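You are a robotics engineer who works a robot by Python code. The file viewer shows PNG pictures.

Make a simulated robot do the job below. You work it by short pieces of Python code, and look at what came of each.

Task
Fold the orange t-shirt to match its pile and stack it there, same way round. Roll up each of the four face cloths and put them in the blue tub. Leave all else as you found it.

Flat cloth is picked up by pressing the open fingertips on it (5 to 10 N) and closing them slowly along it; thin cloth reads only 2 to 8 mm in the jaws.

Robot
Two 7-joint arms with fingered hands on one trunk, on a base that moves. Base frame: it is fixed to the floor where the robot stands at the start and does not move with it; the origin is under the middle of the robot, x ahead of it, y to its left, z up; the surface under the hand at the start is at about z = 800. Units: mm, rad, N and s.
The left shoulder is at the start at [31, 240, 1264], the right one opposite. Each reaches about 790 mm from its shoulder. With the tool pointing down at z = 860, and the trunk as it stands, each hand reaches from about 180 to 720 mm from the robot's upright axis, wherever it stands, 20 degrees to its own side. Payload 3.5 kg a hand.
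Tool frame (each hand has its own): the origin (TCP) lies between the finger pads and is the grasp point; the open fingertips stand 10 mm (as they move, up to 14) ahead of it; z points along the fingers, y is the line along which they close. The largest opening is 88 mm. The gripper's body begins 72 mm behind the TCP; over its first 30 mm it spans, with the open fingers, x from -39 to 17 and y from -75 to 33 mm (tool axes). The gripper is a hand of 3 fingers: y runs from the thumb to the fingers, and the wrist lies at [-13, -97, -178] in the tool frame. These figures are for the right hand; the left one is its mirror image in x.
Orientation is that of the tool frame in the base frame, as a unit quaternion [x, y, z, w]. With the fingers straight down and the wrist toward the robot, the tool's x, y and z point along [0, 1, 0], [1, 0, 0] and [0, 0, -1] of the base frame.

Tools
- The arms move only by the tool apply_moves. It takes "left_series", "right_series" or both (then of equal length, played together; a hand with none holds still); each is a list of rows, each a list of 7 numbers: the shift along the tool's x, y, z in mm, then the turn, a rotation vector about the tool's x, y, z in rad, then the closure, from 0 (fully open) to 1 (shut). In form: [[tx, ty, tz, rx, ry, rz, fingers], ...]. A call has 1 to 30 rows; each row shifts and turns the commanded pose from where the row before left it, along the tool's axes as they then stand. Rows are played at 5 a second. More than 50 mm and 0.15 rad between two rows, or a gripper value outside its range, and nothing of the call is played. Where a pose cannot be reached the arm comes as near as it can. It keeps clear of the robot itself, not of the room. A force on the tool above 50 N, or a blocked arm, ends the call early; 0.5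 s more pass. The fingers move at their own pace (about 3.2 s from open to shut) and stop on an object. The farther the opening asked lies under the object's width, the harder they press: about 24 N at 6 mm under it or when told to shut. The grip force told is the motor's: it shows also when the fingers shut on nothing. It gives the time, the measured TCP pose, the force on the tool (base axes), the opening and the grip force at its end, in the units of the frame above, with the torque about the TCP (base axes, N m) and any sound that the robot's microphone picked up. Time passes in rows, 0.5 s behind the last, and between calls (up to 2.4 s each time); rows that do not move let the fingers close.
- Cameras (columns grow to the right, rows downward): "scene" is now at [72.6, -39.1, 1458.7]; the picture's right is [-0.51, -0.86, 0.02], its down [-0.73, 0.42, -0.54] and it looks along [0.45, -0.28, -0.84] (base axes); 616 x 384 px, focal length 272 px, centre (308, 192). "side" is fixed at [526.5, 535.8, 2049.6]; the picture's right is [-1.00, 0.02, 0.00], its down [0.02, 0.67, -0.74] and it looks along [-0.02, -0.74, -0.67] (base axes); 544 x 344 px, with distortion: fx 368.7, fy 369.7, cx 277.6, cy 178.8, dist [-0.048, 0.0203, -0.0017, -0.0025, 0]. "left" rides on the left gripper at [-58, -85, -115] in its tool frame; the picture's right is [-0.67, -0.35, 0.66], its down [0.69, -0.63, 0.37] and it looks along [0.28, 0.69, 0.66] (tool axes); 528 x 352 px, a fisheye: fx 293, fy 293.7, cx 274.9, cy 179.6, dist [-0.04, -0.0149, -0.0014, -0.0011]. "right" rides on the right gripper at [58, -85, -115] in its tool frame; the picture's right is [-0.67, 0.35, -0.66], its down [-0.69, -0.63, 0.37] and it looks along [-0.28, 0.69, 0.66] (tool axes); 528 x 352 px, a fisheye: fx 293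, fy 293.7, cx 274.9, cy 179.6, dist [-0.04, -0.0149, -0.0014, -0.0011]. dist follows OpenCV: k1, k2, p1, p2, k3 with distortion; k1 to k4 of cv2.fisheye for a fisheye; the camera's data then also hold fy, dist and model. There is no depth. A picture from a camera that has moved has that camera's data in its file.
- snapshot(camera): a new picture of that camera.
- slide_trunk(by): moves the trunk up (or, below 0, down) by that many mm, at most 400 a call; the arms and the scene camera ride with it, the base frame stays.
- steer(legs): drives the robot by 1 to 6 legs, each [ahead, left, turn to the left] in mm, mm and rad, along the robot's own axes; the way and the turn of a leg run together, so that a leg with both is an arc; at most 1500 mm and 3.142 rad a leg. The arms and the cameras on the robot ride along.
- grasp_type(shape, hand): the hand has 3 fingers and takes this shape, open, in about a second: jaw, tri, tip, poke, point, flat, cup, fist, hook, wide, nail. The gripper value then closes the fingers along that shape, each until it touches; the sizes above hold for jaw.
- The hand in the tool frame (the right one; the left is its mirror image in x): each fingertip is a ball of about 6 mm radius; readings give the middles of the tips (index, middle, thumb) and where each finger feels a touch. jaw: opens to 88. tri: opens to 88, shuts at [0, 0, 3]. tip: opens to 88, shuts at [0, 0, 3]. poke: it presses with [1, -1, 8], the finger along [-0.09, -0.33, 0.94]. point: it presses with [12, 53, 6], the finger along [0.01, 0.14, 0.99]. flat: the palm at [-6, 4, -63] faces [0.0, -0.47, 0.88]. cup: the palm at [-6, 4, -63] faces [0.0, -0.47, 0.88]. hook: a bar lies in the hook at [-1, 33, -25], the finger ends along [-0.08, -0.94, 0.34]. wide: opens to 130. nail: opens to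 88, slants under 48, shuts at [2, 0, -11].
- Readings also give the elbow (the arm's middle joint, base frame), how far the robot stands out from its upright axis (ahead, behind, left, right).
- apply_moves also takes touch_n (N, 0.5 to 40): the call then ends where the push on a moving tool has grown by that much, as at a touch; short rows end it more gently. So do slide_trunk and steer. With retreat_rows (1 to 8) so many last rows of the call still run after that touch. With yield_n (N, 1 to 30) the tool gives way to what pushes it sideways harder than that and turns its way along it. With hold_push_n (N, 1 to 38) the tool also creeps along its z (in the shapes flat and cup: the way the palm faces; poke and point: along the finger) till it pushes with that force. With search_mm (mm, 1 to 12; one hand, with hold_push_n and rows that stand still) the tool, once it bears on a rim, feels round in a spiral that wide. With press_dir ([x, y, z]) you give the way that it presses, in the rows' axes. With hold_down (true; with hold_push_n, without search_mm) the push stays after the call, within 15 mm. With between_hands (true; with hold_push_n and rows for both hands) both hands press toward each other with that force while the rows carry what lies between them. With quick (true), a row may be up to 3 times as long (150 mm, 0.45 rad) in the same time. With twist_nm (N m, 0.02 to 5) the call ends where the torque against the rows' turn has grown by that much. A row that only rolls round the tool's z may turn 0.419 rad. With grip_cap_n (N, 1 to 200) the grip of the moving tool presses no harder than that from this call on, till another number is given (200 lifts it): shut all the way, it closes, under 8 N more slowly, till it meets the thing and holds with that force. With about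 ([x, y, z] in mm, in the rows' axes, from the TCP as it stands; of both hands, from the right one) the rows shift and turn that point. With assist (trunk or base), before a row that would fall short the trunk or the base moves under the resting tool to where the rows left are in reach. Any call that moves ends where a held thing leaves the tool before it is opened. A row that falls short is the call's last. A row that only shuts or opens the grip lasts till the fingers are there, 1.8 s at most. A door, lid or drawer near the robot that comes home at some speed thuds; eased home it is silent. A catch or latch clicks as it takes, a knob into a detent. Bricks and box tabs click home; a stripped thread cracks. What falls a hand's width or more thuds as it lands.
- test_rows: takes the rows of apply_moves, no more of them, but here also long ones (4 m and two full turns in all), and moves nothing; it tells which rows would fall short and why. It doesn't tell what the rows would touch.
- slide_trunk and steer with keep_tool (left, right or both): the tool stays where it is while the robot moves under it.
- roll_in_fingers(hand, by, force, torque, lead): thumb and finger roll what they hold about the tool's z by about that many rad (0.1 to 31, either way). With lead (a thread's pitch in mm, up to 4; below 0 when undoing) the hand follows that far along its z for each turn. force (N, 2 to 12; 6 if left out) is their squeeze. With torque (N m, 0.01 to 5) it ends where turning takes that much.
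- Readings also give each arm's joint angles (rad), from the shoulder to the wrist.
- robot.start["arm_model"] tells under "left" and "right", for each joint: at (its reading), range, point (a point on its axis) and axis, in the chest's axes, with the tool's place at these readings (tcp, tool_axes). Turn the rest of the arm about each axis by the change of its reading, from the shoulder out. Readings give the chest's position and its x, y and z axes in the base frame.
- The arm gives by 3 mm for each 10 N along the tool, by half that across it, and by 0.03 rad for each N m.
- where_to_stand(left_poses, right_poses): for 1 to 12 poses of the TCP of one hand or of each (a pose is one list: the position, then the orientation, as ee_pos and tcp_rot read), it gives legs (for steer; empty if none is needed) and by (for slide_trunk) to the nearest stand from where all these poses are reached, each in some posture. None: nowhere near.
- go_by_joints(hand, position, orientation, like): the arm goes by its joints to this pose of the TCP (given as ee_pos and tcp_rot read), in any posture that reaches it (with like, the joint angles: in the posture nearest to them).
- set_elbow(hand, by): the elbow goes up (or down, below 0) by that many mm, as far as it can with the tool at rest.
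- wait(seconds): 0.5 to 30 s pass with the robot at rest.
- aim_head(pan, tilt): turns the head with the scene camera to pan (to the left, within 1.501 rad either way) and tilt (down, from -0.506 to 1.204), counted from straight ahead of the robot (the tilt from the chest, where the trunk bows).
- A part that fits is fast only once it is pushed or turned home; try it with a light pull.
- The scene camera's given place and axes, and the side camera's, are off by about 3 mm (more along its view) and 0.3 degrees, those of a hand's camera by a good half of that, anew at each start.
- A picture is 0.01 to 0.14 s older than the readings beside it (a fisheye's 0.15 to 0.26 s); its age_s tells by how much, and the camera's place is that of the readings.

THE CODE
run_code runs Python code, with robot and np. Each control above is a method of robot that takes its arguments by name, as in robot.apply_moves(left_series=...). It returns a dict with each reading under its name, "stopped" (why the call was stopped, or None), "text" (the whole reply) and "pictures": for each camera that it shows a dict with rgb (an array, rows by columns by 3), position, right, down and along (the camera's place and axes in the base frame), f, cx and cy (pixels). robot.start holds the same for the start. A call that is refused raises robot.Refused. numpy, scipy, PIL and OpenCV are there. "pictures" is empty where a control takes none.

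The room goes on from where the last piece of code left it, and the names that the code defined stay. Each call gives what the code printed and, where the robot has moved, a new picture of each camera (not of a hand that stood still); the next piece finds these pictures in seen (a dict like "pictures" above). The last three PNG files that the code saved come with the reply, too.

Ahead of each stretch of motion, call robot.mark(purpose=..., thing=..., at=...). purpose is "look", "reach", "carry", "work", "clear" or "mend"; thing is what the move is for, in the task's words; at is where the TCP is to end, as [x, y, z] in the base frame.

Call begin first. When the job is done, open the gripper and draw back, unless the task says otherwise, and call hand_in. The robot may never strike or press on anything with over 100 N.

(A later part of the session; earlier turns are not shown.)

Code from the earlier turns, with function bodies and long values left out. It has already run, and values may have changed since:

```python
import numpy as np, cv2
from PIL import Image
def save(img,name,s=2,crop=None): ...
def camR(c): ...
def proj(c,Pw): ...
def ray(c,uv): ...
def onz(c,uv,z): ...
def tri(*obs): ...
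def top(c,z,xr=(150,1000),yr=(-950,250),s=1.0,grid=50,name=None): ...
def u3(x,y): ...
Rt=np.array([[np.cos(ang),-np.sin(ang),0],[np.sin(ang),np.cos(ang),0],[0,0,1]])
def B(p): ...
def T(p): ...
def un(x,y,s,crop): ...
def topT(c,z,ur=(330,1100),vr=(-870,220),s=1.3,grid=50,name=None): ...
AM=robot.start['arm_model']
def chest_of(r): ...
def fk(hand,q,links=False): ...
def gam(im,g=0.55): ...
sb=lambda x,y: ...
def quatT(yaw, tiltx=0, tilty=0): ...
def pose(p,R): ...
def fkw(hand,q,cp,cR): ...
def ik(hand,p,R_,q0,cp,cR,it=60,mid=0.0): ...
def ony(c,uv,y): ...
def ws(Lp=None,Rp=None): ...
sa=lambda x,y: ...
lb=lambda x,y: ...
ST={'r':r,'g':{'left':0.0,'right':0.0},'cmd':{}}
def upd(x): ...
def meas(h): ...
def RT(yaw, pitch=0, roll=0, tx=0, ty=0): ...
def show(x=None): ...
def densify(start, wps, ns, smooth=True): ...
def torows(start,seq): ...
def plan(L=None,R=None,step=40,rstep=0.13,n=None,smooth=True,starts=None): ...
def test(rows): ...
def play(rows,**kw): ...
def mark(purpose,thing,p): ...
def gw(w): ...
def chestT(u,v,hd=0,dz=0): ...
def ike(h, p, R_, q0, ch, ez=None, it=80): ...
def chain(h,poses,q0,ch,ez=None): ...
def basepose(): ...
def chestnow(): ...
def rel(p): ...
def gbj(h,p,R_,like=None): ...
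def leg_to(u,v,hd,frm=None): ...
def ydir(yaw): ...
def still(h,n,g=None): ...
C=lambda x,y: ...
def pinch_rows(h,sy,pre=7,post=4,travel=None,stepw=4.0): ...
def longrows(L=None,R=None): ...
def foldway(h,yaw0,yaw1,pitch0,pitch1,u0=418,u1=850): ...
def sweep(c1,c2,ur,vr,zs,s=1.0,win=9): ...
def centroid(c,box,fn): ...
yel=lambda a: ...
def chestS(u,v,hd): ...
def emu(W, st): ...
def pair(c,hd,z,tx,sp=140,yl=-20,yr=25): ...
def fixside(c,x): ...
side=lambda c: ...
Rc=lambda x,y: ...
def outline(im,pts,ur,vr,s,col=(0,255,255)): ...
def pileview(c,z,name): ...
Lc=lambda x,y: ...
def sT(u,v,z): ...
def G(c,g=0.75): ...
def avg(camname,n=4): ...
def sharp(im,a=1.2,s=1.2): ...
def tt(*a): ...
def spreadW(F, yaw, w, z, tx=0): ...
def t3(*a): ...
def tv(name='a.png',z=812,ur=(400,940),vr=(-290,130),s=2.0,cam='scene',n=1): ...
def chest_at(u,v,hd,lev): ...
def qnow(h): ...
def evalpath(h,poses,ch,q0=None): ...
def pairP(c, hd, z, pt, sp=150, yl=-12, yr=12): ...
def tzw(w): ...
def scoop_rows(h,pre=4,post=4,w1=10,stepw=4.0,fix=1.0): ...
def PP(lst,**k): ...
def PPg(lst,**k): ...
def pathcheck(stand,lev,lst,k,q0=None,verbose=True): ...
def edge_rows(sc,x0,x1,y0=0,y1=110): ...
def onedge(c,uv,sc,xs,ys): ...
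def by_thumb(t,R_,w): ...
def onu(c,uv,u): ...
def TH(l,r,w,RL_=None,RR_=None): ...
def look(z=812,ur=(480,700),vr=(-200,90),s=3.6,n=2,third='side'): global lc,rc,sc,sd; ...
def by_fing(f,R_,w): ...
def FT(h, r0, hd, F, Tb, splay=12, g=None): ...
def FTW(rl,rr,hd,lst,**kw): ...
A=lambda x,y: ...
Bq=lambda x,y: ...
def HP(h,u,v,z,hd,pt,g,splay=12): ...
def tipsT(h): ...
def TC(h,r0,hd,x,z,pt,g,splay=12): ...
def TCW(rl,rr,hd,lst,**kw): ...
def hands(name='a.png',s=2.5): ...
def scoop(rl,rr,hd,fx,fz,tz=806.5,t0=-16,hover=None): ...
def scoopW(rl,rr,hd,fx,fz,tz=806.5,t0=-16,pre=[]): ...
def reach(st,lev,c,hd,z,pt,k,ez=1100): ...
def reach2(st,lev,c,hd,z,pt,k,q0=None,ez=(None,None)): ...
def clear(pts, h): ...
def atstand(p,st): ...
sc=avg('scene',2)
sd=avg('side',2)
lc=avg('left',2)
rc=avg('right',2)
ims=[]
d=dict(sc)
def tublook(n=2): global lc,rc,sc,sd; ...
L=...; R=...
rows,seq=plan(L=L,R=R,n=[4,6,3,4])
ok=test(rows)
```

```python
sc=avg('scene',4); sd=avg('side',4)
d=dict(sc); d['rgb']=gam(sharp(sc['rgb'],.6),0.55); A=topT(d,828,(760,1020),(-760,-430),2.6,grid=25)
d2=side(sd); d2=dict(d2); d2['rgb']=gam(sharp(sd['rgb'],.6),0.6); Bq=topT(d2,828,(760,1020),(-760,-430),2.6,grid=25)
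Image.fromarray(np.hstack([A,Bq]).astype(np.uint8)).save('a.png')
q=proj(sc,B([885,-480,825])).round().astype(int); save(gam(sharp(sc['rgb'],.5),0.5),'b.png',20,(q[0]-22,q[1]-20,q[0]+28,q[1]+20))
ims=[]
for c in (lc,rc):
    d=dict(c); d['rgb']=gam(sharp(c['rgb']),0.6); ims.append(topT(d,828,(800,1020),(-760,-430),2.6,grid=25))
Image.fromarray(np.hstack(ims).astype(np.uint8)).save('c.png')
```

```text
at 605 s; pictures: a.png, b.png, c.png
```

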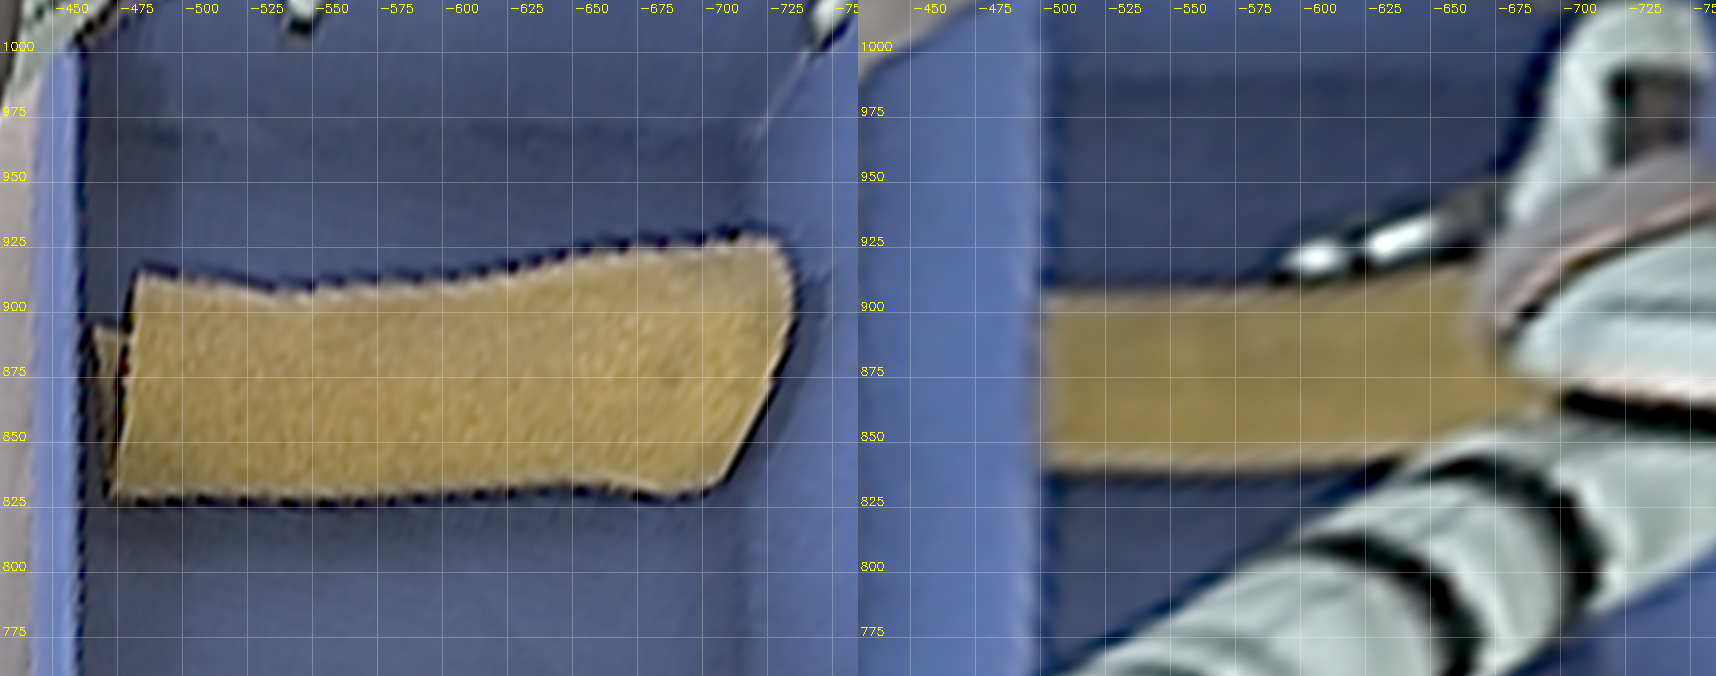

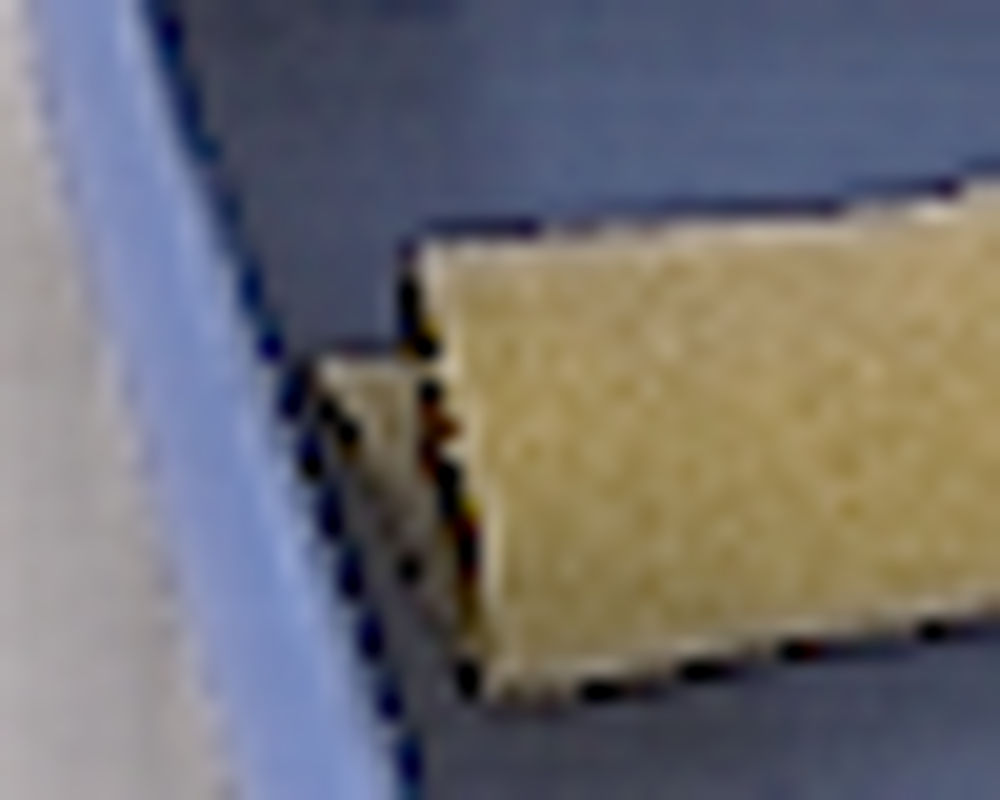

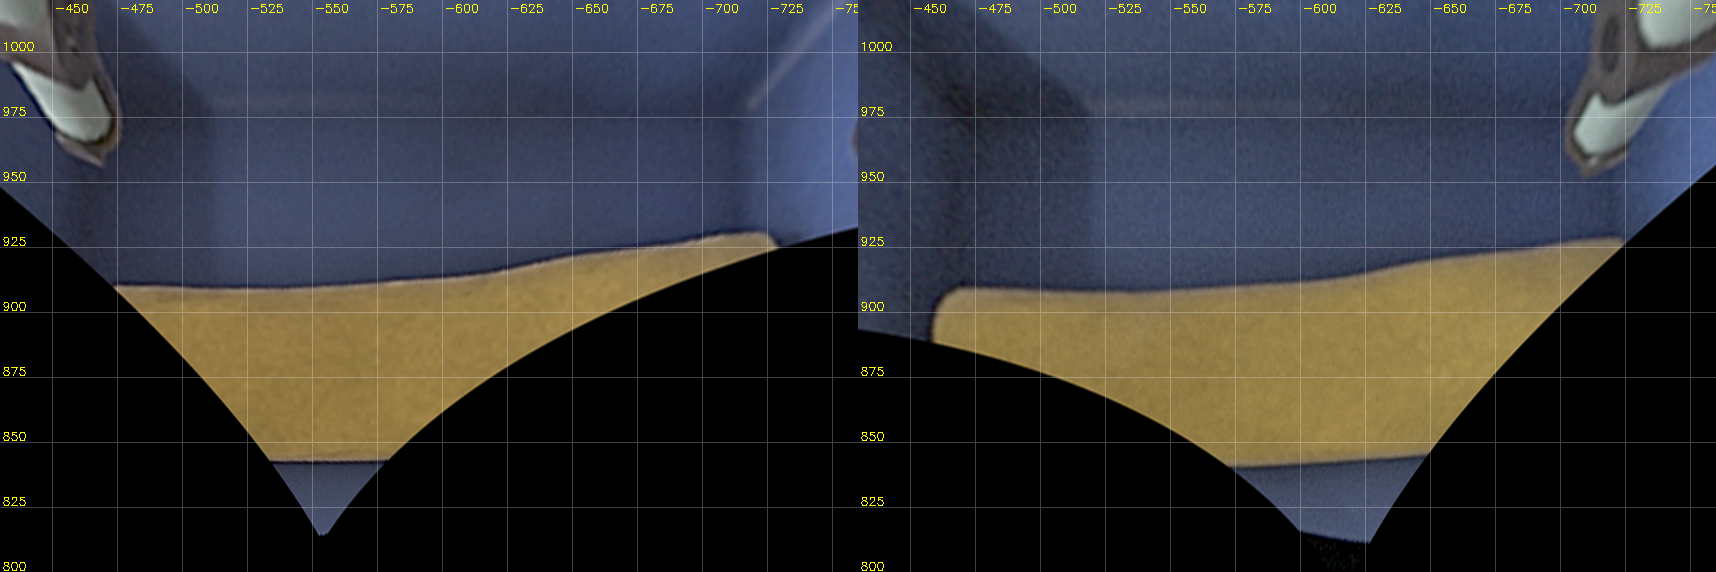

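```python
def chest_now():
    x=ST['r']; return T(x['chest position']), Rt.T@np.array(x['chest axes']).T
print(chest_now(), chest_at(128,-313,-14.8,-230))
def sim(W,h,ch,q0=None,verbose=True,every=1,tag=''):
    # follow dense poses with small-step IK; print elbow and clearances
    q=qnow(h) if q0 is None else np.array(q0,float); lo,hi=np.array(AM[h]['range']).T; out=[]
    for i,(p,R_,g) in enumerate(W):
        q,e,pts=ike(h,p,R_,q,ch,None,it=40); out.append((q,e,pts))
        if verbose and (i%every==every-1 or i==len(W)-1): print(tag,h[0],i,np.round(p),'e%.0f'%e,'m%.2f'%min((q-lo).min(),(hi-q).min()),q.round(1),'elb',pts[3].round(0),'wr',pts[5].round(0),clear(pts,h))
    return out
def bywrist(h,wu,wz,v,pt,g,hd=0,splay=12):
    p,R_,g=HP(h,0,v,0,hd,pt,g,splay); off=R_@np.array([-13 if h=='right' else 13,-97,-178.])
    return (np.array([wu-off[0],v,wz-off[2]]),R_,g)
st2=(92,-305,-15); ch=chest_at(*st2,-230)
for h,v in (('left',-526),('right',-668)):
    W=[bywrist(h,718,1040,v+(8 if pt<60 else 0),pt,0) if pt==25 else bywrist(h,np.interp(pt,[25,110],[718,700]),np.interp(pt,[25,60,110],[1050,1000,975]),v,pt,0,hd=np.interp(pt,[25,110],[0,-8])) for pt in range(25,111,5)]
    W+=[HP(h,857,v,1165,-8,110,0),HP(h,857,v,1190,-8,110,0),HP(h,866,v,1168,-8,110,0)]
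    sim(W,h,ch,every=2)
save(gam(sharp(sc['rgb'],.6),0.7),'a.png',5,(230,0,470,70))
```

```text
(array([ 195.43536908, -331.81693223, 1017.6       ]), array([[ 9.17666937e-01,  2.53629789e-01,  3.06024760e-01],
       [-2.40354743e-01,  9.67345636e-01, -8.09178358e-02],
       [-3.16500000e-01,  7.00000000e-04,  9.48600000e-01]])) (array([ 197.61128398, -331.39209457, 1015.        ]), array([[ 0.91632467,  0.25544576,  0.30837732],
       [-0.24210342,  0.96682339, -0.0814768 ],
       [-0.31895931,  0.        ,  0.94776841]]))
 l 1 [ 885. -526.  935.] e0 m0.58 [ 1.9  0.2 -1.2  0.6  0.8 -1.1  1.4] elb [ 546. -262. 1030.] wr [ 717. -492. 1043.] pile 140 rim 161 wall 278
 l 3 [ 899. -526.  951.] e0 m0.64 [ 1.9  0.3 -1.3  0.7  0.6 -1.1  1.5] elb [ 551. -253. 1027.] wr [ 715. -489. 1029.] pile 133 rim 148 wall 281
 l 5 [ 907. -526.  970.] e0 m0.69 [ 1.9  0.3 -1.4  0.7  0.4 -1.1  1.7] elb [ 554. -246. 1025.] wr [ 713. -485. 1014.] pile 124 rim 134 wall 285
 l 7 [ 909. -526.  991.] e0 m0.72 [ 1.9  0.3 -1.4  0.8  0.2 -1.1  1.9] elb [ 557. -240. 1022.] wr [ 711. -482. 1000.] pile 115 rim 120 wall 288
 l 9 [ 904. -526. 1021.] e0 m0.74 [ 1.9  0.3 -1.5  0.8  0.  -1.2  2. ] elb [ 559. -235. 1023.] wr [ 709. -479.  995.] pile 112 rim 115 wall 291
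 l 11 [ 894. -526. 1050.] e0 m0.76 [ 1.9  0.4 -1.5  0.8 -0.1 -1.2  2.1] elb [ 561. -231. 1024.] wr [ 706. -476.  990.] pile 109 rim 110 wall 294
 l 13 [ 878. -526. 1077.] e0 m0.74 [ 1.9  0.4 -1.5  0.9 -0.3 -1.4  2.3] elb [ 562. -228. 1024.] wr [ 704. -475.  985.] pile 105 rim 105 wall 295
 l 15 [ 856. -526. 1102.] e0 m0.64 [ 1.9  0.4 -1.5  0.9 -0.4 -1.5  2.4] elb [ 563. -227. 1023.] wr [ 702. -474.  980.] pile 101 rim 100 wall 296
 l 17 [ 830. -526. 1122.] e0 m0.56 [ 1.9  0.4 -1.5  0.9 -0.5 -1.6  2.4] elb [ 563. -227. 1022.] wr [ 700. -475.  975.] pile 97 rim 95 wall 295
 l 19 [ 857. -526. 1190.] e0 m0.53 [ 2.   0.3 -1.6  0.7 -0.5 -1.4  2.5] elb [ 552. -248. 1055.] wr [ 727. -475. 1043.] pile 154 rim 163 wall 295
 l 20 [ 866. -526. 1168.] e0 m0.46 [ 2.   0.3 -1.6  0.6 -0.5 -1.4  2.5] elb [ 547. -260. 1039.] wr [ 736. -475. 1021.] pile 135 rim 141 wall 295
 r 1 [ 886. -668.  935.] e0 m0.66 [ 1.8  0.7 -1.3  0.7  1.7 -0.5 -0. ] elb [ 430. -704. 1032.] wr [ 717. -699. 1043.] pile 160 rim 162 wall 66
 r 3 [ 901. -668.  951.] e0 m0.70 [ 1.8  0.7 -1.3  0.7  1.5 -0.3  0.1] elb [ 428. -708. 1028.] wr [ 715. -696. 1028.] pile 159 rim 148 wall 62
 r 5 [ 909. -668.  970.] e0 m0.73 [ 1.7  0.7 -1.   0.8  1.  -0.2  0.3] elb [ 427. -708.  995.] wr [ 713. -693. 1014.] pile 137 rim 133 wall 62
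 r 7 [ 912. -668.  991.] e0 m0.76 [ 1.6  0.6 -0.6  0.8  0.6 -0.1  0.2] elb [ 427. -696.  957.] wr [ 711. -689. 1000.] pile 107 rim 117 wall 74
 r 9 [ 909. -668. 1021.] e0 m0.78 [ 1.5  0.5 -0.4  0.8  0.4  0.   0.1] elb [ 428. -682.  935.] wr [ 709. -686.  995.] pile 85 rim 111 wall 84
 r 11 [ 900. -668. 1050.] e0 m0.80 [ 1.5  0.4 -0.2  0.8  0.3  0.2 -0. ] elb [ 428. -672.  922.] wr [ 707. -683.  990.] pile 70 rim 106 wall 87
 r 13 [ 885. -668. 1077.] e0 m0.81 [ 1.4  0.4 -0.2  0.9  0.3  0.3 -0.2] elb [ 427. -666.  913.] wr [ 704. -681.  985.] pile 62 rim 101 wall 89
 r 15 [ 864. -668. 1102.] e0 m0.79 [ 1.4  0.4 -0.1  0.9  0.2  0.5 -0.3] elb [ 425. -663.  907.] wr [ 702. -681.  980.] pile 58 rim 96 wall 89
 r 17 [ 839. -668. 1122.] e0 m0.78 [ 1.4  0.4 -0.1  0.9  0.1  0.7 -0.4] elb [ 423. -663.  901.] wr [ 700. -681.  975.] pile 57 rim 92 wall 89
 r 19 [ 857. -668. 1190.] e0 m0.69 [ 1.6  0.4 -0.1  0.7  0.2  0.7 -0.3] elb [ 444. -656.  960.] wr [ 718. -681. 1043.] pile 82 rim 151 wall 89
 r 20 [ 866. -668. 1168.] e0 m0.57 [ 1.6  0.4 -0.1  0.6  0.1  0.8 -0.3] elb [ 447. -649.  965.] wr [ 727. -681. 1021.] pile 83 rim 133 wall 89
at 605 s; pictures: a.png
```

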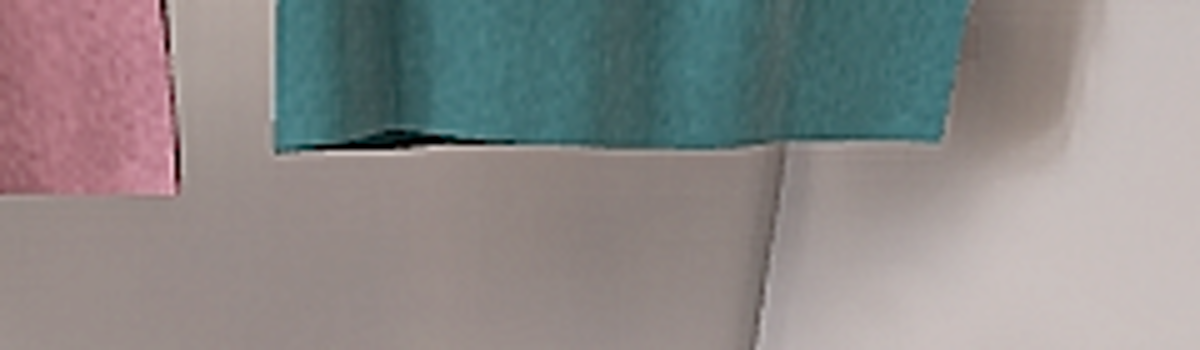

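```python
def tealpath(h,v,hd):
    W=[bywrist(h,np.interp(pt,[25,110],[700,690]),np.interp(pt,[25,60,110],[1060,1010,985]),v,pt,0,hd=np.interp(pt,[25,110],[0,hd])) for pt in range(25,111,5)]
    W+=[HP(h,857,v,1165,hd,110,0),HP(h,857,v,1190,hd,110,0),HP(h,866,v,1168,hd,110,0)]
    k=[(866,0,1168,110),(805,0,1200,95),(725,15,1228,66),(650,45,1215,40)]
    for a,b in zip(k[:-1],k[1:]):
        for t in (.25,.5,.75,1):
            x=np.array(a)*(1-t)+np.array(b)*t; W.append(HP(h,x[0],v+x[1],x[2],hd,x[3],0))
    return W
for st,lev in [((128,-313,-15),-160),((128,-313,-15),-130),((128,-330,-15),-130)]:
    ch=chest_at(*st,lev); print(st,lev)
    for h,v in (('left',-526),('right',-668)):
        o=sim(tealpath(h,v,-8),h,ch,verbose=False)
        for i in (0,6,12,17,20,24,28,32):
            q,e,pts=o[i]; print('  ',h[0],i,'e%.0f'%e,q.round(1),'elb',pts[3].round(0),'wr',pts[5].round(0),clear(pts,h))
```

```text
(128, -313, -15) -160
   l 0 e0 [ 1.7  0.2 -1.3  0.8  0.8 -1.3  1.6] elb [ 561. -243. 1076.] wr [ 700. -493. 1060.] pile 172 rim 180 wall 277
   l 6 e0 [ 1.7  0.3 -1.5  0.9  0.2 -1.2  2. ] elb [ 564. -234. 1070.] wr [ 697. -484. 1017.] pile 136 rim 137 wall 286
   l 12 e0 [ 1.7  0.3 -1.6  0.9 -0.2 -1.5  2.3] elb [ 567. -228. 1070.] wr [ 693. -475.  998.] pile 118 rim 118 wall 295
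   l 17 e0 [ 1.7  0.3 -1.6  0.9 -0.5 -1.8  2.5] elb [ 566. -229. 1066.] wr [ 690. -475.  985.] pile 106 rim 106 wall 295
   l 20 e0 [ 1.8  0.2 -1.6  0.5 -0.5 -1.5  2.6] elb [ 549. -264. 1077.] wr [ 736. -475. 1021.] pile 149 rim 141 wall 295
   l 24 e0 [ 1.9  0.5 -1.5  1.3 -0.2 -1.6  2.2] elb [ 580. -192. 1131.] wr [ 642. -470. 1093.] pile 198 rim 221 wall 300
   l 28 e0 [ 1.9  0.6 -1.1  1.7  0.6 -1.9  1.8] elb [ 579. -172. 1168.] wr [ 531. -451. 1216.] pile 299 rim 367 wall 319
   l 32 e0 [ 1.9  0.5 -0.8  1.8  1.3 -2.5  2. ] elb [ 576. -192. 1158.] wr [ 471. -423. 1292.] pile 306 rim 400 wall 347
   r 0 e0 [ 1.6  0.8 -1.4  0.9  1.6 -0.4  0.2] elb [ 417. -736. 1093.] wr [ 700. -701. 1060.] pile 199 rim 180 wall 34
   r 6 e0 [ 1.3  0.6 -0.6  0.9  0.4 -0.2  0.4] elb [ 411. -710.  995.] wr [ 697. -691. 1017.] pile 145 rim 137 wall 60
   r 12 e0 [ 1.2  0.3 -0.1  0.9  0.   0.3 -0. ] elb [ 411. -660.  947.] wr [ 693. -682.  998.] pile 77 rim 117 wall 88
   r 17 e0 [ 1.1  0.3  0.   0.9 -0.1  0.8 -0.3] elb [ 409. -648.  936.] wr [ 690. -681.  985.] pile 62 rim 106 wall 89
   r 20 e0 [ 1.4  0.3 -0.   0.6 -0.1  1.  -0.3] elb [ 444. -639. 1002.] wr [ 727. -681. 1021.] pile 112 rim 139 wall 89
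   r 24 e0 [ 1.1  0.3  0.   1.4  0.1  0.  -0. ] elb [ 396. -671.  930.] wr [ 633. -677. 1093.] pile 80 rim 213 wall 93
   r 28 e0 [ 1.2  0.4  0.1  1.9  0.6 -1.2  0.4] elb [ 400. -699.  959.] wr [ 522. -657. 1216.] pile 116 rim 305 wall 71
   r 32 e0 [ 1.4  0.5  0.1  2.   1.2 -2.2  0.9] elb [ 426. -696. 1015.] wr [ 462. -630. 1292.] pile 150 rim 305 wall 74
(128, -313, -15) -130
   l 0 e0 [ 1.7  0.1 -1.3  0.6  0.8 -1.1  1.5] elb [ 533. -263. 1097.] wr [ 700. -493. 1060.] pile 175 rim 180 wall 277
   l 6 e0 [ 1.6  0.1 -1.5  0.6  0.2 -1.1  2. ] elb [ 535. -257. 1088.] wr [ 697. -484. 1017.] pile 137 rim 137 wall 286
   l 12 e0 [ 1.6  0.2 -1.6  0.7 -0.2 -1.4  2.4] elb [ 538. -250. 1085.] wr [ 693. -475.  998.] pile 118 rim 118 wall 295
   l 17 e0 [ 1.6  0.2 -1.7  0.7 -0.4 -1.8  2.7] elb [ 536. -251. 1079.] wr [ 690. -475.  985.] pile 106 rim 106 wall 295
   l 20 e8 [ 1.7 -0.  -1.6  0.2 -0.7 -1.4  2.8] elb [ 509. -293. 1080.] wr [ 729. -469. 1025.] pile 149 rim 145 wall 301
   l 24 e0 [ 1.7  0.4 -1.4  1.2 -0.3 -1.6  2.2] elb [ 566. -195. 1127.] wr [ 642. -470. 1093.] pile 198 rim 221 wall 300
   l 28 e0 [ 1.7  0.5 -1.1  1.7  0.4 -1.8  1.7] elb [ 571. -174. 1152.] wr [ 531. -451. 1216.] pile 290 rim 364 wall 319
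   l 32 e0 [ 1.6  0.3 -0.6  1.8  1.1 -2.5  1.8] elb [ 560. -211. 1120.] wr [ 471. -423. 1292.] pile 264 rim 370 wall 347
   r 0 e0 [ 1.5  0.7 -1.3  0.7  1.7 -0.4 -0. ] elb [ 416. -710. 1103.] wr [ 700. -701. 1060.] pile 198 rim 180 wall 60
   r 6 e0 [ 1.3  0.5 -0.7  0.7  0.8  0.  -0. ] elb [ 410. -688. 1033.] wr [ 697. -691. 1017.] pile 152 rim 137 wall 79
   r 12 e0 [ 1.2  0.4 -0.5  0.7  0.6  0.6 -0.4] elb [ 406. -674. 1011.] wr [ 693. -682.  998.] pile 130 rim 118 wall 88
   r 17 e0 [ 1.2  0.4 -0.5  0.7  0.4  1.1 -0.6] elb [ 404. -672. 1004.] wr [ 690. -681.  985.] pile 120 rim 106 wall 89
   r 20 e5 [ 1.5  0.3 -0.7  0.2  0.4  1.3 -0.5] elb [ 446. -621. 1079.] wr [ 721. -680. 1023.] pile 156 rim 144 wall 90
   r 24 e75 [ 1.6  0.3  0.1  0.1 -0.4  1.3 -0.2] elb [ 447. -635. 1111.] wr [ 717. -712. 1050.] pile 192 rim 170 wall 58
   r 28 e171 [ 1.9  0.6  0.   0.1 -1.9  1.2  1.5] elb [ 414. -682. 1241.] wr [ 664. -811. 1298.] pile 329 rim 416 wall -41
   r 32 e176 [ 2.2  0.5 -0.3  0.1 -2.8  1.7  2.2] elb [ 400. -616. 1315.] wr [ 645. -694. 1443.] pile 362 rim 524 wall 76
(128, -330, -15) -130
   l 0 e0 [ 1.6  0.2 -1.3  0.8  0.8 -1.2  1.6] elb [ 547. -253. 1096.] wr [ 700. -493. 1060.] pile 175 rim 180 wall 277
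   l 6 e0 [ 1.6  0.2 -1.5  0.8  0.1 -1.1  2. ] elb [ 548. -248. 1087.] wr [ 697. -484. 1017.] pile 137 rim 137 wall 286
   l 12 e0 [ 1.6  0.3 -1.6  0.8 -0.3 -1.4  2.4] elb [ 550. -242. 1085.] wr [ 693. -475.  998.] pile 118 rim 118 wall 295
   l 17 e0 [ 1.6  0.2 -1.6  0.8 -0.5 -1.8  2.6] elb [ 549. -243. 1079.] wr [ 690. -475.  985.] pile 106 rim 106 wall 295
   l 20 e0 [ 1.7  0.  -1.7  0.3 -0.6 -1.5  2.8] elb [ 517. -299. 1080.] wr [ 736. -475. 1021.] pile 148 rim 141 wall 295
   l 24 e0 [ 1.7  0.5 -1.5  1.3 -0.2 -1.6  2.2] elb [ 570. -197. 1147.] wr [ 642. -470. 1093.] pile 198 rim 221 wall 300
   l 28 e0 [ 1.8  0.6 -1.2  1.8  0.5 -1.8  1.9] elb [ 572. -168. 1184.] wr [ 531. -451. 1216.] pile 308 rim 372 wall 319
   l 32 e0 [ 1.8  0.5 -0.9  1.9  1.3 -2.4  2. ] elb [ 571. -177. 1182.] wr [ 471. -423. 1292.] pile 332 rim 423 wall 347
   r 0 e0 [ 1.5  0.7 -1.4  0.8  1.6 -0.4  0.1] elb [ 418. -725. 1108.] wr [ 700. -701. 1060.] pile 200 rim 180 wall 45
   r 6 e0 [ 1.2  0.4 -0.6  0.8  0.5 -0.   0.2] elb [ 409. -695. 1021.] wr [ 697. -691. 1017.] pile 150 rim 137 wall 75
   r 12 e0 [ 1.2  0.3 -0.2  0.8  0.2  0.5 -0.2] elb [ 406. -666.  992.] wr [ 693. -682.  998.] pile 116 rim 118 wall 88
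   r 17 e0 [ 1.1  0.3 -0.2  0.8  0.1  1.  -0.5] elb [ 403. -663.  985.] wr [ 690. -681.  985.] pile 107 rim 106 wall 89
   r 20 e2 [ 1.5  0.2 -0.3  0.2  0.1  1.3 -0.5] elb [ 447. -630. 1078.] wr [ 724. -681. 1022.] pile 156 rim 143 wall 89
   r 24 e0 [ 1.   0.3 -0.   1.4  0.5  0.2 -0.5] elb [ 380. -678.  957.] wr [ 633. -677. 1093.] pile 106 rim 219 wall 92
   r 28 e0 [ 1.1  0.1  0.2  1.9  0.5 -1.2  0. ] elb [ 397. -628.  959.] wr [ 522. -657. 1216.] pile 74 rim 307 wall 113
   r 32 e0 [ 1.3 -0.1  0.4  2.1  0.8 -2.2  0.4] elb [ 431. -568. 1013.] wr [ 462. -630. 1292.] pile 118 rim 300 wall 140
at 605 s; pictures: none, as the robot has not moved
```

```python
def pickpath(h,v,hd=0,drift=100):
    W=[bywrist(h,np.interp(pt,[25,110],[640,681]),np.interp(pt,[25,60,110],[1130,1050,988]),v,pt,0,hd=hd) for pt in range(25,111,5)]
    W+=[HP(h,857,v,1165,hd,110,0),HP(h,857,v,1190,hd,110,0),HP(h,868,v,1168,hd,110,0)]
    k=[(868,0,1168,110),(805,0,1200,95),(725,drift*.3,1228,66),(650,drift,1215,36)]
    for a,b in zip(k[:-1],k[1:]):
        for t in (.25,.5,.75,1):
            x=np.array(a)*(1-t)+np.array(b)*t; W.append(HP(h,x[0],v+x[1],x[2],hd,x[3],0))
    return W
for st,lev in [((141,-270,0),-90),((141,-290,-2),-90),((141,-260,-2),-120),((141,-230,-3),-130)]:
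    ch=chest_at(*st,lev); print(st,lev)
    for h,v in (('left',-257),('right',-405)):
        o=sim(pickpath(h,v),h,ch,verbose=False)
        for i in (0,9,17,20,24,28,32):
            q,e,pts=o[i]; print('  ',h[0],i,'e%.0f'%e,q.round(1),'elb',pts[3].round(0),'wr',pts[5].round(0),clear(pts,h))
save(gam(sharp(sc['rgb'],.6),0.7),'a.png',5,(70,0,300,70))
q=proj(side(sd),B([870,-331,1200])).round().astype(int); save(gam(sharp(sd['rgb']),0.8),'b.png',10,(q[0]-40,q[1]-50,q[0]+45,q[1]+45))
```

```text
(141, -270, 0) -90
   l 0 e0 [ 1.5  0.6 -1.3  1.5  0.8 -1.3  1.6] elb [ 510.   31. 1150.] wr [ 640. -224. 1130.] pile 266 rim 345 wall 546
   l 9 e0 [ 1.4  0.5 -1.4  1.3 -0.3 -1.2  2.1] elb [ 506.    8. 1103.] wr [ 662. -224. 1038.] pile 192 rim 282 wall 546
   l 17 e0 [ 1.3  0.4 -1.4  1.  -0.9 -1.7  2.6] elb [ 500.  -20. 1078.] wr [ 681. -224.  988.] pile 163 rim 255 wall 546
   l 20 e0 [ 1.5  0.2 -1.4  0.7 -0.9 -1.6  2.8] elb [ 505.  -67. 1101.] wr [ 732. -224. 1021.] pile 202 rim 270 wall 546
   l 24 e0 [ 1.5  0.6 -1.3  1.5 -0.5 -1.5  2.2] elb [ 508.   30. 1134.] wr [ 636. -224. 1093.] pile 234 rim 320 wall 546
   l 28 e0 [ 1.5  0.8 -1.1  2.1  0.4 -1.7  1.8] elb [ 493.   89. 1178.] wr [ 525. -194. 1216.] pile 357 rim 460 wall 576
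   l 32 e0 [ 1.6  1.1 -0.9  2.3  1.3 -1.9  1.8] elb [ 450.  152. 1230.] wr [ 471. -124. 1305.] pile 468 rim 585 wall 646
   r 0 e0 [ 1.4  0.9 -1.3  1.7  0.8 -1.1  1.5] elb [ 469. -667. 1161.] wr [ 640. -438. 1130.] pile 235 rim 257 wall 103
   r 9 e0 [ 1.2  0.8 -1.1  1.5 -0.5 -1.   2.1] elb [ 465. -643. 1079.] wr [ 662. -438. 1038.] pile 145 rim 163 wall 127
   r 17 e0 [ 1.1  0.7 -1.1  1.3 -1.2 -1.5  2.6] elb [ 465. -617. 1050.] wr [ 681. -438.  988.] pile 102 rim 111 wall 153
   r 20 e0 [ 1.2  0.6 -1.1  1.  -1.2 -1.4  2.8] elb [ 489. -580. 1077.] wr [ 732. -438. 1021.] pile 144 rim 142 wall 190
   r 24 e0 [ 1.2  0.9 -1.1  1.7 -0.8 -1.2  2.2] elb [ 460. -664. 1102.] wr [ 636. -438. 1093.] pile 198 rim 223 wall 106
   r 28 e0 [ 1.3  1.  -0.9  2.2  0.3 -1.5  1.7] elb [ 459. -681. 1160.] wr [ 525. -408. 1216.] pile 272 rim 369 wall 89
   r 32 e0 [ 1.6  0.8 -0.8  2.2  1.3 -2.2  1.9] elb [ 499. -606. 1206.] wr [ 471. -338. 1305.] pile 304 rim 383 wall 164
(141, -290, -2) -90
   l 0 e0 [ 1.5  0.7 -1.3  1.6  0.8 -1.3  1.6] elb [ 512.   32. 1152.] wr [ 640. -224. 1130.] pile 266 rim 345 wall 546
   l 9 e0 [ 1.3  0.6 -1.3  1.4 -0.3 -1.3  2.1] elb [ 509.   10. 1101.] wr [ 662. -224. 1038.] pile 192 rim 282 wall 546
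   l 17 e0 [ 1.3  0.5 -1.4  1.2 -0.9 -1.7  2.6] elb [ 505.  -15. 1075.] wr [ 681. -224.  988.] pile 163 rim 255 wall 546
   l 20 e0 [ 1.4  0.4 -1.4  0.8 -0.9 -1.6  2.7] elb [ 515.  -53. 1098.] wr [ 732. -224. 1021.] pile 202 rim 270 wall 546
   l 24 e0 [ 1.4  0.7 -1.3  1.6 -0.5 -1.5  2.2] elb [ 510.   31. 1130.] wr [ 636. -224. 1093.] pile 234 rim 320 wall 546
   l 28 e0 [ 1.5  0.9 -1.1  2.1  0.4 -1.7  1.8] elb [ 490.   88. 1180.] wr [ 525. -194. 1216.] pile 357 rim 460 wall 576
   l 32 e0 [ 1.6  1.2 -0.9  2.3  1.3 -1.8  1.8] elb [ 435.  153. 1239.] wr [ 471. -124. 1305.] pile 457 rim 585 wall 646
   r 0 e0 [ 1.5  0.8 -1.3  1.6  0.8 -1.1  1.5] elb [ 473. -669. 1163.] wr [ 640. -438. 1130.] pile 235 rim 257 wall 101
   r 9 e0 [ 1.2  0.7 -1.2  1.4 -0.5 -1.   2.1] elb [ 469. -645. 1085.] wr [ 662. -438. 1038.] pile 145 rim 163 wall 125
   r 17 e0 [ 1.2  0.6 -1.2  1.2 -1.1 -1.5  2.6] elb [ 469. -618. 1057.] wr [ 681. -438.  988.] pile 103 rim 111 wall 152
   r 20 e0 [ 1.3  0.5 -1.2  0.9 -1.2 -1.4  2.8] elb [ 490. -578. 1084.] wr [ 732. -438. 1021.] pile 146 rim 142 wall 192
   r 24 e0 [ 1.3  0.8 -1.1  1.6 -0.7 -1.3  2.2] elb [ 465. -668. 1110.] wr [ 636. -438. 1093.] pile 198 rim 223 wall 102
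   r 28 e0 [ 1.4  0.9 -1.   2.1  0.3 -1.5  1.7] elb [ 465. -683. 1163.] wr [ 525. -408. 1216.] pile 275 rim 368 wall 87
   r 32 e0 [ 1.6  0.6 -0.8  2.1  1.3 -2.2  1.9] elb [ 499. -604. 1201.] wr [ 471. -338. 1305.] pile 301 rim 379 wall 166
(141, -260, -2) -120
   l 0 e0 [ 1.6  0.7 -1.3  1.6  0.9 -1.4  1.7] elb [ 530.   41. 1135.] wr [ 640. -224. 1130.] pile 266 rim 345 wall 546
   l 9 e0 [ 1.5  0.6 -1.4  1.4 -0.2 -1.3  2.1] elb [ 528.   24. 1092.] wr [ 662. -224. 1038.] pile 192 rim 282 wall 546
   l 17 e0 [ 1.4  0.5 -1.4  1.2 -0.8 -1.7  2.5] elb [ 525.    3. 1068.] wr [ 681. -224.  988.] pile 163 rim 255 wall 546
   l 20 e0 [ 1.5  0.4 -1.4  0.9 -0.8 -1.6  2.6] elb [ 532.  -31. 1090.] wr [ 732. -224. 1021.] pile 202 rim 270 wall 546
   l 24 e0 [ 1.5  0.7 -1.3  1.6 -0.4 -1.6  2.1] elb [ 529.   40. 1125.] wr [ 636. -224. 1093.] pile 234 rim 320 wall 546
   l 28 e0 [ 1.6  0.9 -1.   2.1  0.5 -1.8  1.8] elb [ 514.   89. 1168.] wr [ 525. -194. 1216.] pile 357 rim 460 wall 576
   l 32 e0 [ 1.7  1.1 -0.8  2.3  1.4 -2.   1.8] elb [ 470.  150. 1220.] wr [ 471. -124. 1305.] pile 454 rim 585 wall 646
   r 0 e0 [ 1.6  1.  -1.3  1.7  0.9 -1.1  1.5] elb [ 468. -665. 1164.] wr [ 640. -438. 1130.] pile 235 rim 257 wall 105
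   r 9 e0 [ 1.3  0.8 -1.2  1.5 -0.4 -1.   2. ] elb [ 470. -648. 1076.] wr [ 662. -438. 1038.] pile 145 rim 163 wall 122
   r 17 e0 [ 1.2  0.7 -1.2  1.4 -1.1 -1.5  2.6] elb [ 471. -626. 1042.] wr [ 681. -438.  988.] pile 102 rim 111 wall 144
   r 20 e0 [ 1.3  0.6 -1.2  1.1 -1.1 -1.4  2.7] elb [ 494. -591. 1067.] wr [ 732. -438. 1021.] pile 142 rim 142 wall 179
   r 24 e0 [ 1.3  0.9 -1.1  1.7 -0.7 -1.2  2.2] elb [ 463. -667. 1099.] wr [ 636. -438. 1093.] pile 198 rim 223 wall 103
   r 28 e0 [ 1.5  1.  -1.   2.2  0.4 -1.5  1.7] elb [ 455. -682. 1168.] wr [ 525. -408. 1216.] pile 271 rim 376 wall 88
   r 32 e0 [ 1.8  0.9 -0.9  2.1  1.4 -2.   1.9] elb [ 484. -616. 1234.] wr [ 471. -338. 1305.] pile 308 rim 415 wall 154
(141, -230, -3) -130
   l 0 e0 [ 1.6  0.6 -1.2  1.6  0.9 -1.5  1.7] elb [ 542.   45. 1117.] wr [ 640. -224. 1130.] pile 266 rim 345 wall 546
   l 9 e0 [ 1.5  0.5 -1.4  1.4 -0.1 -1.4  2.1] elb [ 540.   32. 1084.] wr [ 662. -224. 1038.] pile 192 rim 282 wall 546
   l 17 e0 [ 1.5  0.5 -1.4  1.2 -0.7 -1.7  2.4] elb [ 537.   12. 1064.] wr [ 681. -224.  988.] pile 163 rim 255 wall 546
   l 20 e0 [ 1.6  0.4 -1.4  0.9 -0.7 -1.6  2.6] elb [ 541.  -21. 1086.] wr [ 732. -224. 1021.] pile 202 rim 270 wall 546
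   l 24 e0 [ 1.6  0.6 -1.3  1.6 -0.3 -1.6  2.1] elb [ 542.   46. 1120.] wr [ 636. -224. 1093.] pile 234 rim 320 wall 546
   l 28 e0 [ 1.6  0.8 -1.   2.1  0.5 -1.9  1.8] elb [ 534.   86. 1152.] wr [ 525. -194. 1216.] pile 357 rim 460 wall 576
   l 32 e0 [ 1.7  0.9 -0.7  2.2  1.5 -2.3  1.9] elb [ 512.  134. 1185.] wr [ 471. -124. 1305.] pile 464 rim 585 wall 646
   r 0 e0 [ 1.6  1.1 -1.3  1.7  0.9 -1.   1.4] elb [ 455. -656. 1155.] wr [ 640. -438. 1130.] pile 235 rim 257 wall 114
   r 9 e0 [ 1.2  0.9 -1.1  1.6 -0.4 -0.9  2. ] elb [ 456. -637. 1056.] wr [ 662. -438. 1038.] pile 144 rim 163 wall 133
   r 17 e0 [ 1.2  0.7 -1.   1.4 -1.2 -1.4  2.6] elb [ 458. -615. 1023.] wr [ 681. -438.  988.] pile 99 rim 111 wall 155
   r 20 e0 [ 1.3  0.7 -1.1  1.1 -1.2 -1.3  2.7] elb [ 485. -581. 1049.] wr [ 732. -438. 1021.] pile 136 rim 142 wall 189
   r 24 e0 [ 1.3  1.  -1.   1.7 -0.7 -1.1  2.1] elb [ 449. -655. 1078.] wr [ 636. -438. 1093.] pile 186 rim 223 wall 115
   r 28 e0 [ 1.5  1.1 -0.9  2.2  0.4 -1.4  1.7] elb [ 437. -675. 1159.] wr [ 525. -408. 1216.] pile 262 rim 377 wall 95
   r 32 e0 [ 1.8  1.  -0.9  2.2  1.4 -1.9  1.8] elb [ 466. -615. 1231.] wr [ 471. -338. 1305.] pile 303 rim 422 wall 155
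at 605 s; pictures: a.png, b.png
```

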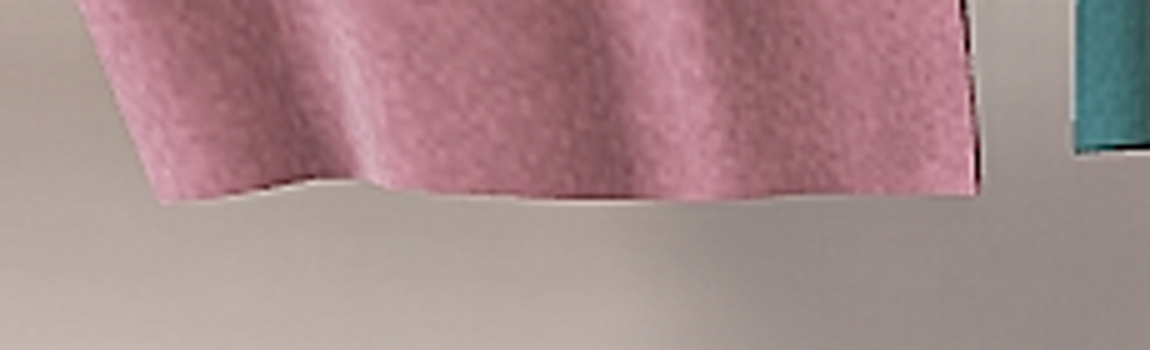

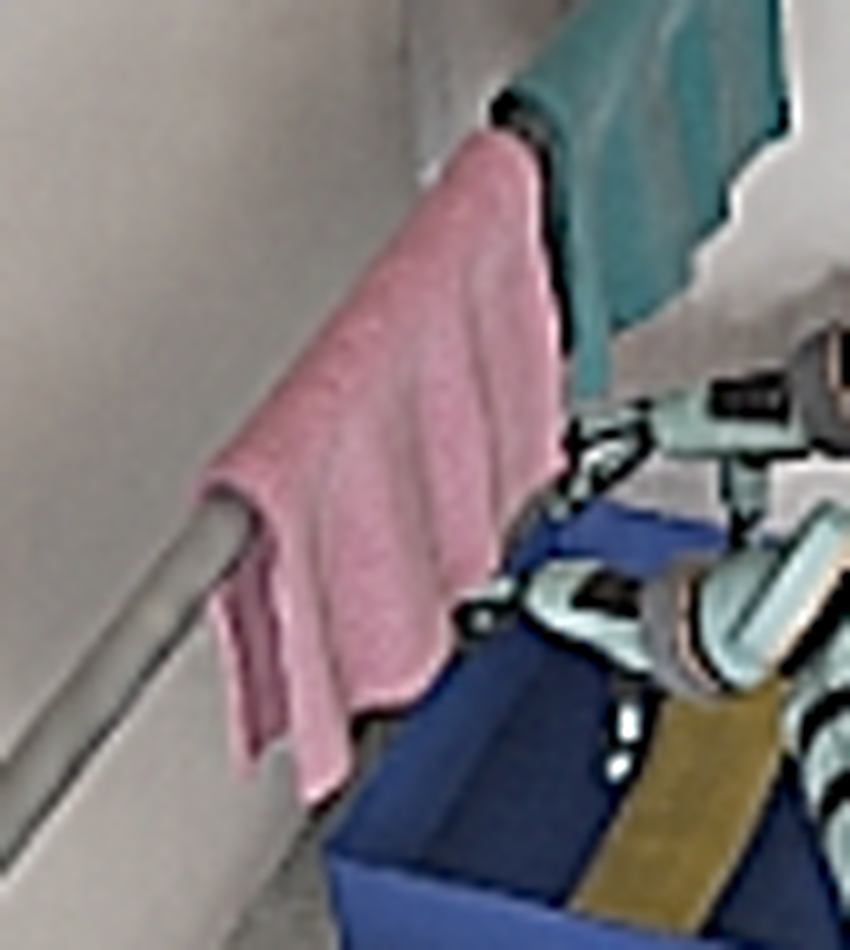

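```python
q=proj(side(sd),B([870,-331,1200])).round().astype(int)
print('pink L corner',t3((sc,(102.4,40.6)),(side(sd),(q[0]-40+31.0-.5,q[1]-50+80.3-.5))))
print('pink R corner',t3((sc,(265.6,38.8)),(side(sd),(q[0]-40+56.2-.5,q[1]-50+46.5-.5))))
sc_tub=sc
mark('reach','pink face cloth',(810,-331,1120))
show(upd(robot.steer(legs=[leg_to(139,-255,0)])))
L,R=PPg([((845,-331),0,965,40,gw(60))],sp=148)
rows,seq=plan(L=L,R=R); 
if test(rows):
    show(play(rows))
```

```text
pink L corner (array([ 862.7, -212.1, 1151.5]), [1.1, 1.1])
pink R corner (array([ 856.2, -438.3, 1145.8]), [1.7, 1.7])
t 606.4 stopped: None
left p [ 958.3 -248.1  936.3] y [0.91 0.03 0.41] z [ 0.41  0.11 -0.91] F [ 0.9 -1.6 -1.2] w 79.2 f 0.0 elb [ 560.  -87. 1040.] q [1.944, 0.281, -1.18, 0.616, 0.927, -1.183, 1.323]
right p [ 993.5 -382.9  935.7] y [0.8  0.44 0.41] z [ 0.4   0.11 -0.91] F [-3.7  0.3  1.8] w 78.9 f 0.0 elb [ 566. -530. 1044.] q [1.864, 0.642, -1.255, 0.602, 1.815, -0.654, -0.017]
base [ 137. -256.] 0.5 chest [ 209. -255. 1018.] [0.8977, -0.3065, -0.3164] [-107.0, 347.0] [910.0, 260.0, 300.0, 340.0]
4 rows; ['every row is in reach']
t 608.4 stopped: None
left p [ 844.5 -257.7  965.2] y [ 0.75 -0.2   0.63] z [ 0.64 -0.   -0.76] F [-0.6 -0.6 -1. ] w 61.8 f 0.1 elb [ 560.   46. 1025.] q [1.777, 0.693, -1.189, 1.658, 0.698, -1.473, 1.702]
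right p [ 841.5 -405.2  965.4] y [0.75 0.21 0.63] z [ 0.64 -0.   -0.76] F [-3.3  0.6  0.9] w 61.8 f 0.0 elb [ 498. -680. 1061.] q [1.754, 1.185, -1.299, 1.902, 0.663, -1.157, 1.669]
base [ 137. -257.] 0.4 chest [ 208. -256. 1018.] [0.898, -0.3067, -0.3153] [-107.0, 347.0] [750.0, 260.0, 360.0, 490.0]
  > left joints allow a turn about the tool's z of: [0.873, -1.571]
  > right joints allow a turn about the tool's z of: [1.92, -0.698]
at 608 s; pictures: scene, right, left, side
```

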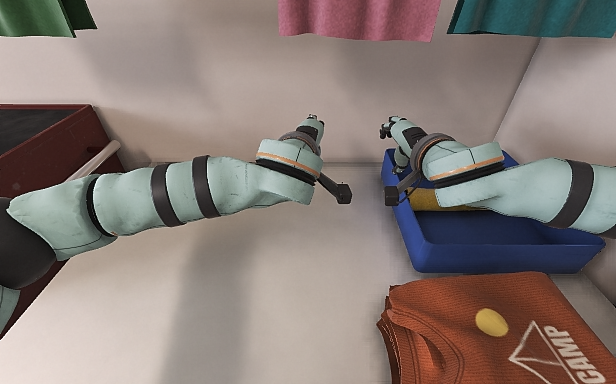

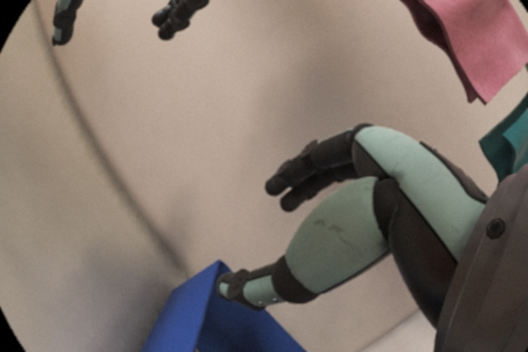

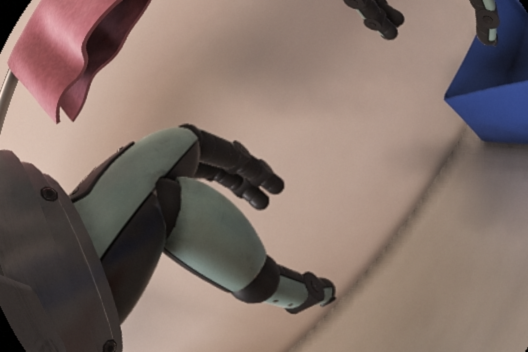

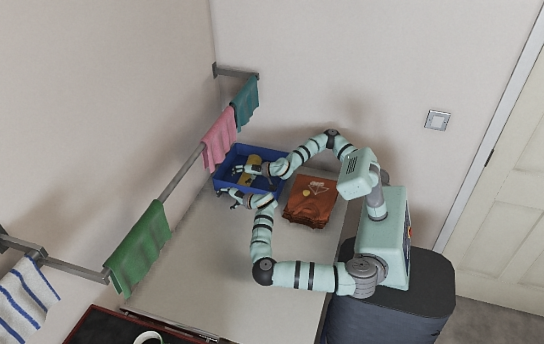

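```python
show(upd(robot.slide_trunk(by=140,keep_tool='both')))
upd(robot.aim_head(pan=0.0,tilt=0.72))
vl,vr_=-252,-402
L=[bywrist('left',wu,wz,vl,pt,gw(50)) for wu,wz,pt in [(645,1030,65),(650,1005,90),(676,980,110)]]
R=[bywrist('right',wu,wz,vr_,pt,gw(50)) for wu,wz,pt in [(645,1030,65),(650,1005,90),(676,980,110)]]
print([w[0].round(0) for w in L])
rows,seq=plan(L=L,R=R)
if test(rows): show(play(rows))
def raillook():
    global sc,sd,lc,rc
    sc=avg('scene',2); sd=avg('side',2); lc=avg('left',2); rc=avg('right',2)
    save(gam(sharp(lc['rgb']),0.8),'a.png',3); save(gam(sharp(rc['rgb']),0.8),'b.png',3)
raillook()
```

```text
t 611.2 stopped: None
left p [ 845.1 -258.1  964.1] y [ 0.75 -0.2   0.63] z [ 0.64  0.   -0.77] F [ 1.2 -0.8  0.7] w 61.8 f 0.0 elb [ 499.    5. 1116.] q [1.447, 0.442, -1.428, 1.223, 0.279, -1.08, 1.862]
right p [ 841.2 -404.9  964.5] y [0.75 0.21 0.63] z [ 0.64 -0.   -0.76] F [-1.1  0.9  0.7] w 62.9 f 0.1 elb [ 466. -638. 1132.] q [1.342, 0.866, -1.424, 1.503, 0.159, -0.908, 1.868]
base [ 137. -257.] 0.4 chest [ 149. -256. 1168.] [0.9393, -0.321, -0.1215] [-247.0, 207.0] [750.0, 260.0, 330.0, 460.0]
[array([ 845., -252., 1038.]), array([ 828., -252., 1097.]), array([ 812., -252., 1127.])]
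11 rows; ['every row is in reach']
t 615.8 stopped: None
left p [ 812.3 -251.8 1127.3] y [-0.33 -0.21  0.92] z [ 0.94 -0.    0.34] F [ 3.9 -0.3  1. ] w 49.6 f 0.1 elb [ 487.  -20. 1078.] q [1.335, 0.323, -1.41, 0.967, -0.871, -1.702, 2.637]
right p [ 812.1 -401.8 1128.2] y [-0.33  0.2   0.92] z [ 0.94 -0.    0.34] F [-7.9  1.7  1. ] w 49.9 f 0.1 elb [ 458. -609. 1063.] q [1.126, 0.682, -1.194, 1.248, -1.114, -1.559, 2.683]
base [ 137. -257.] 0.4 chest [ 148. -256. 1171.] [0.9396, -0.3211, -0.1184] [-247.0, 207.0] [700.0, 260.0, 310.0, 420.0]
  > left joints allow a turn about the tool's z of: [2.618, -0.349]
  > right joints allow a turn about the tool's z of: [0.524, -6.283]
at 616 s; pictures: scene, right, left, side, a.png, b.png
```

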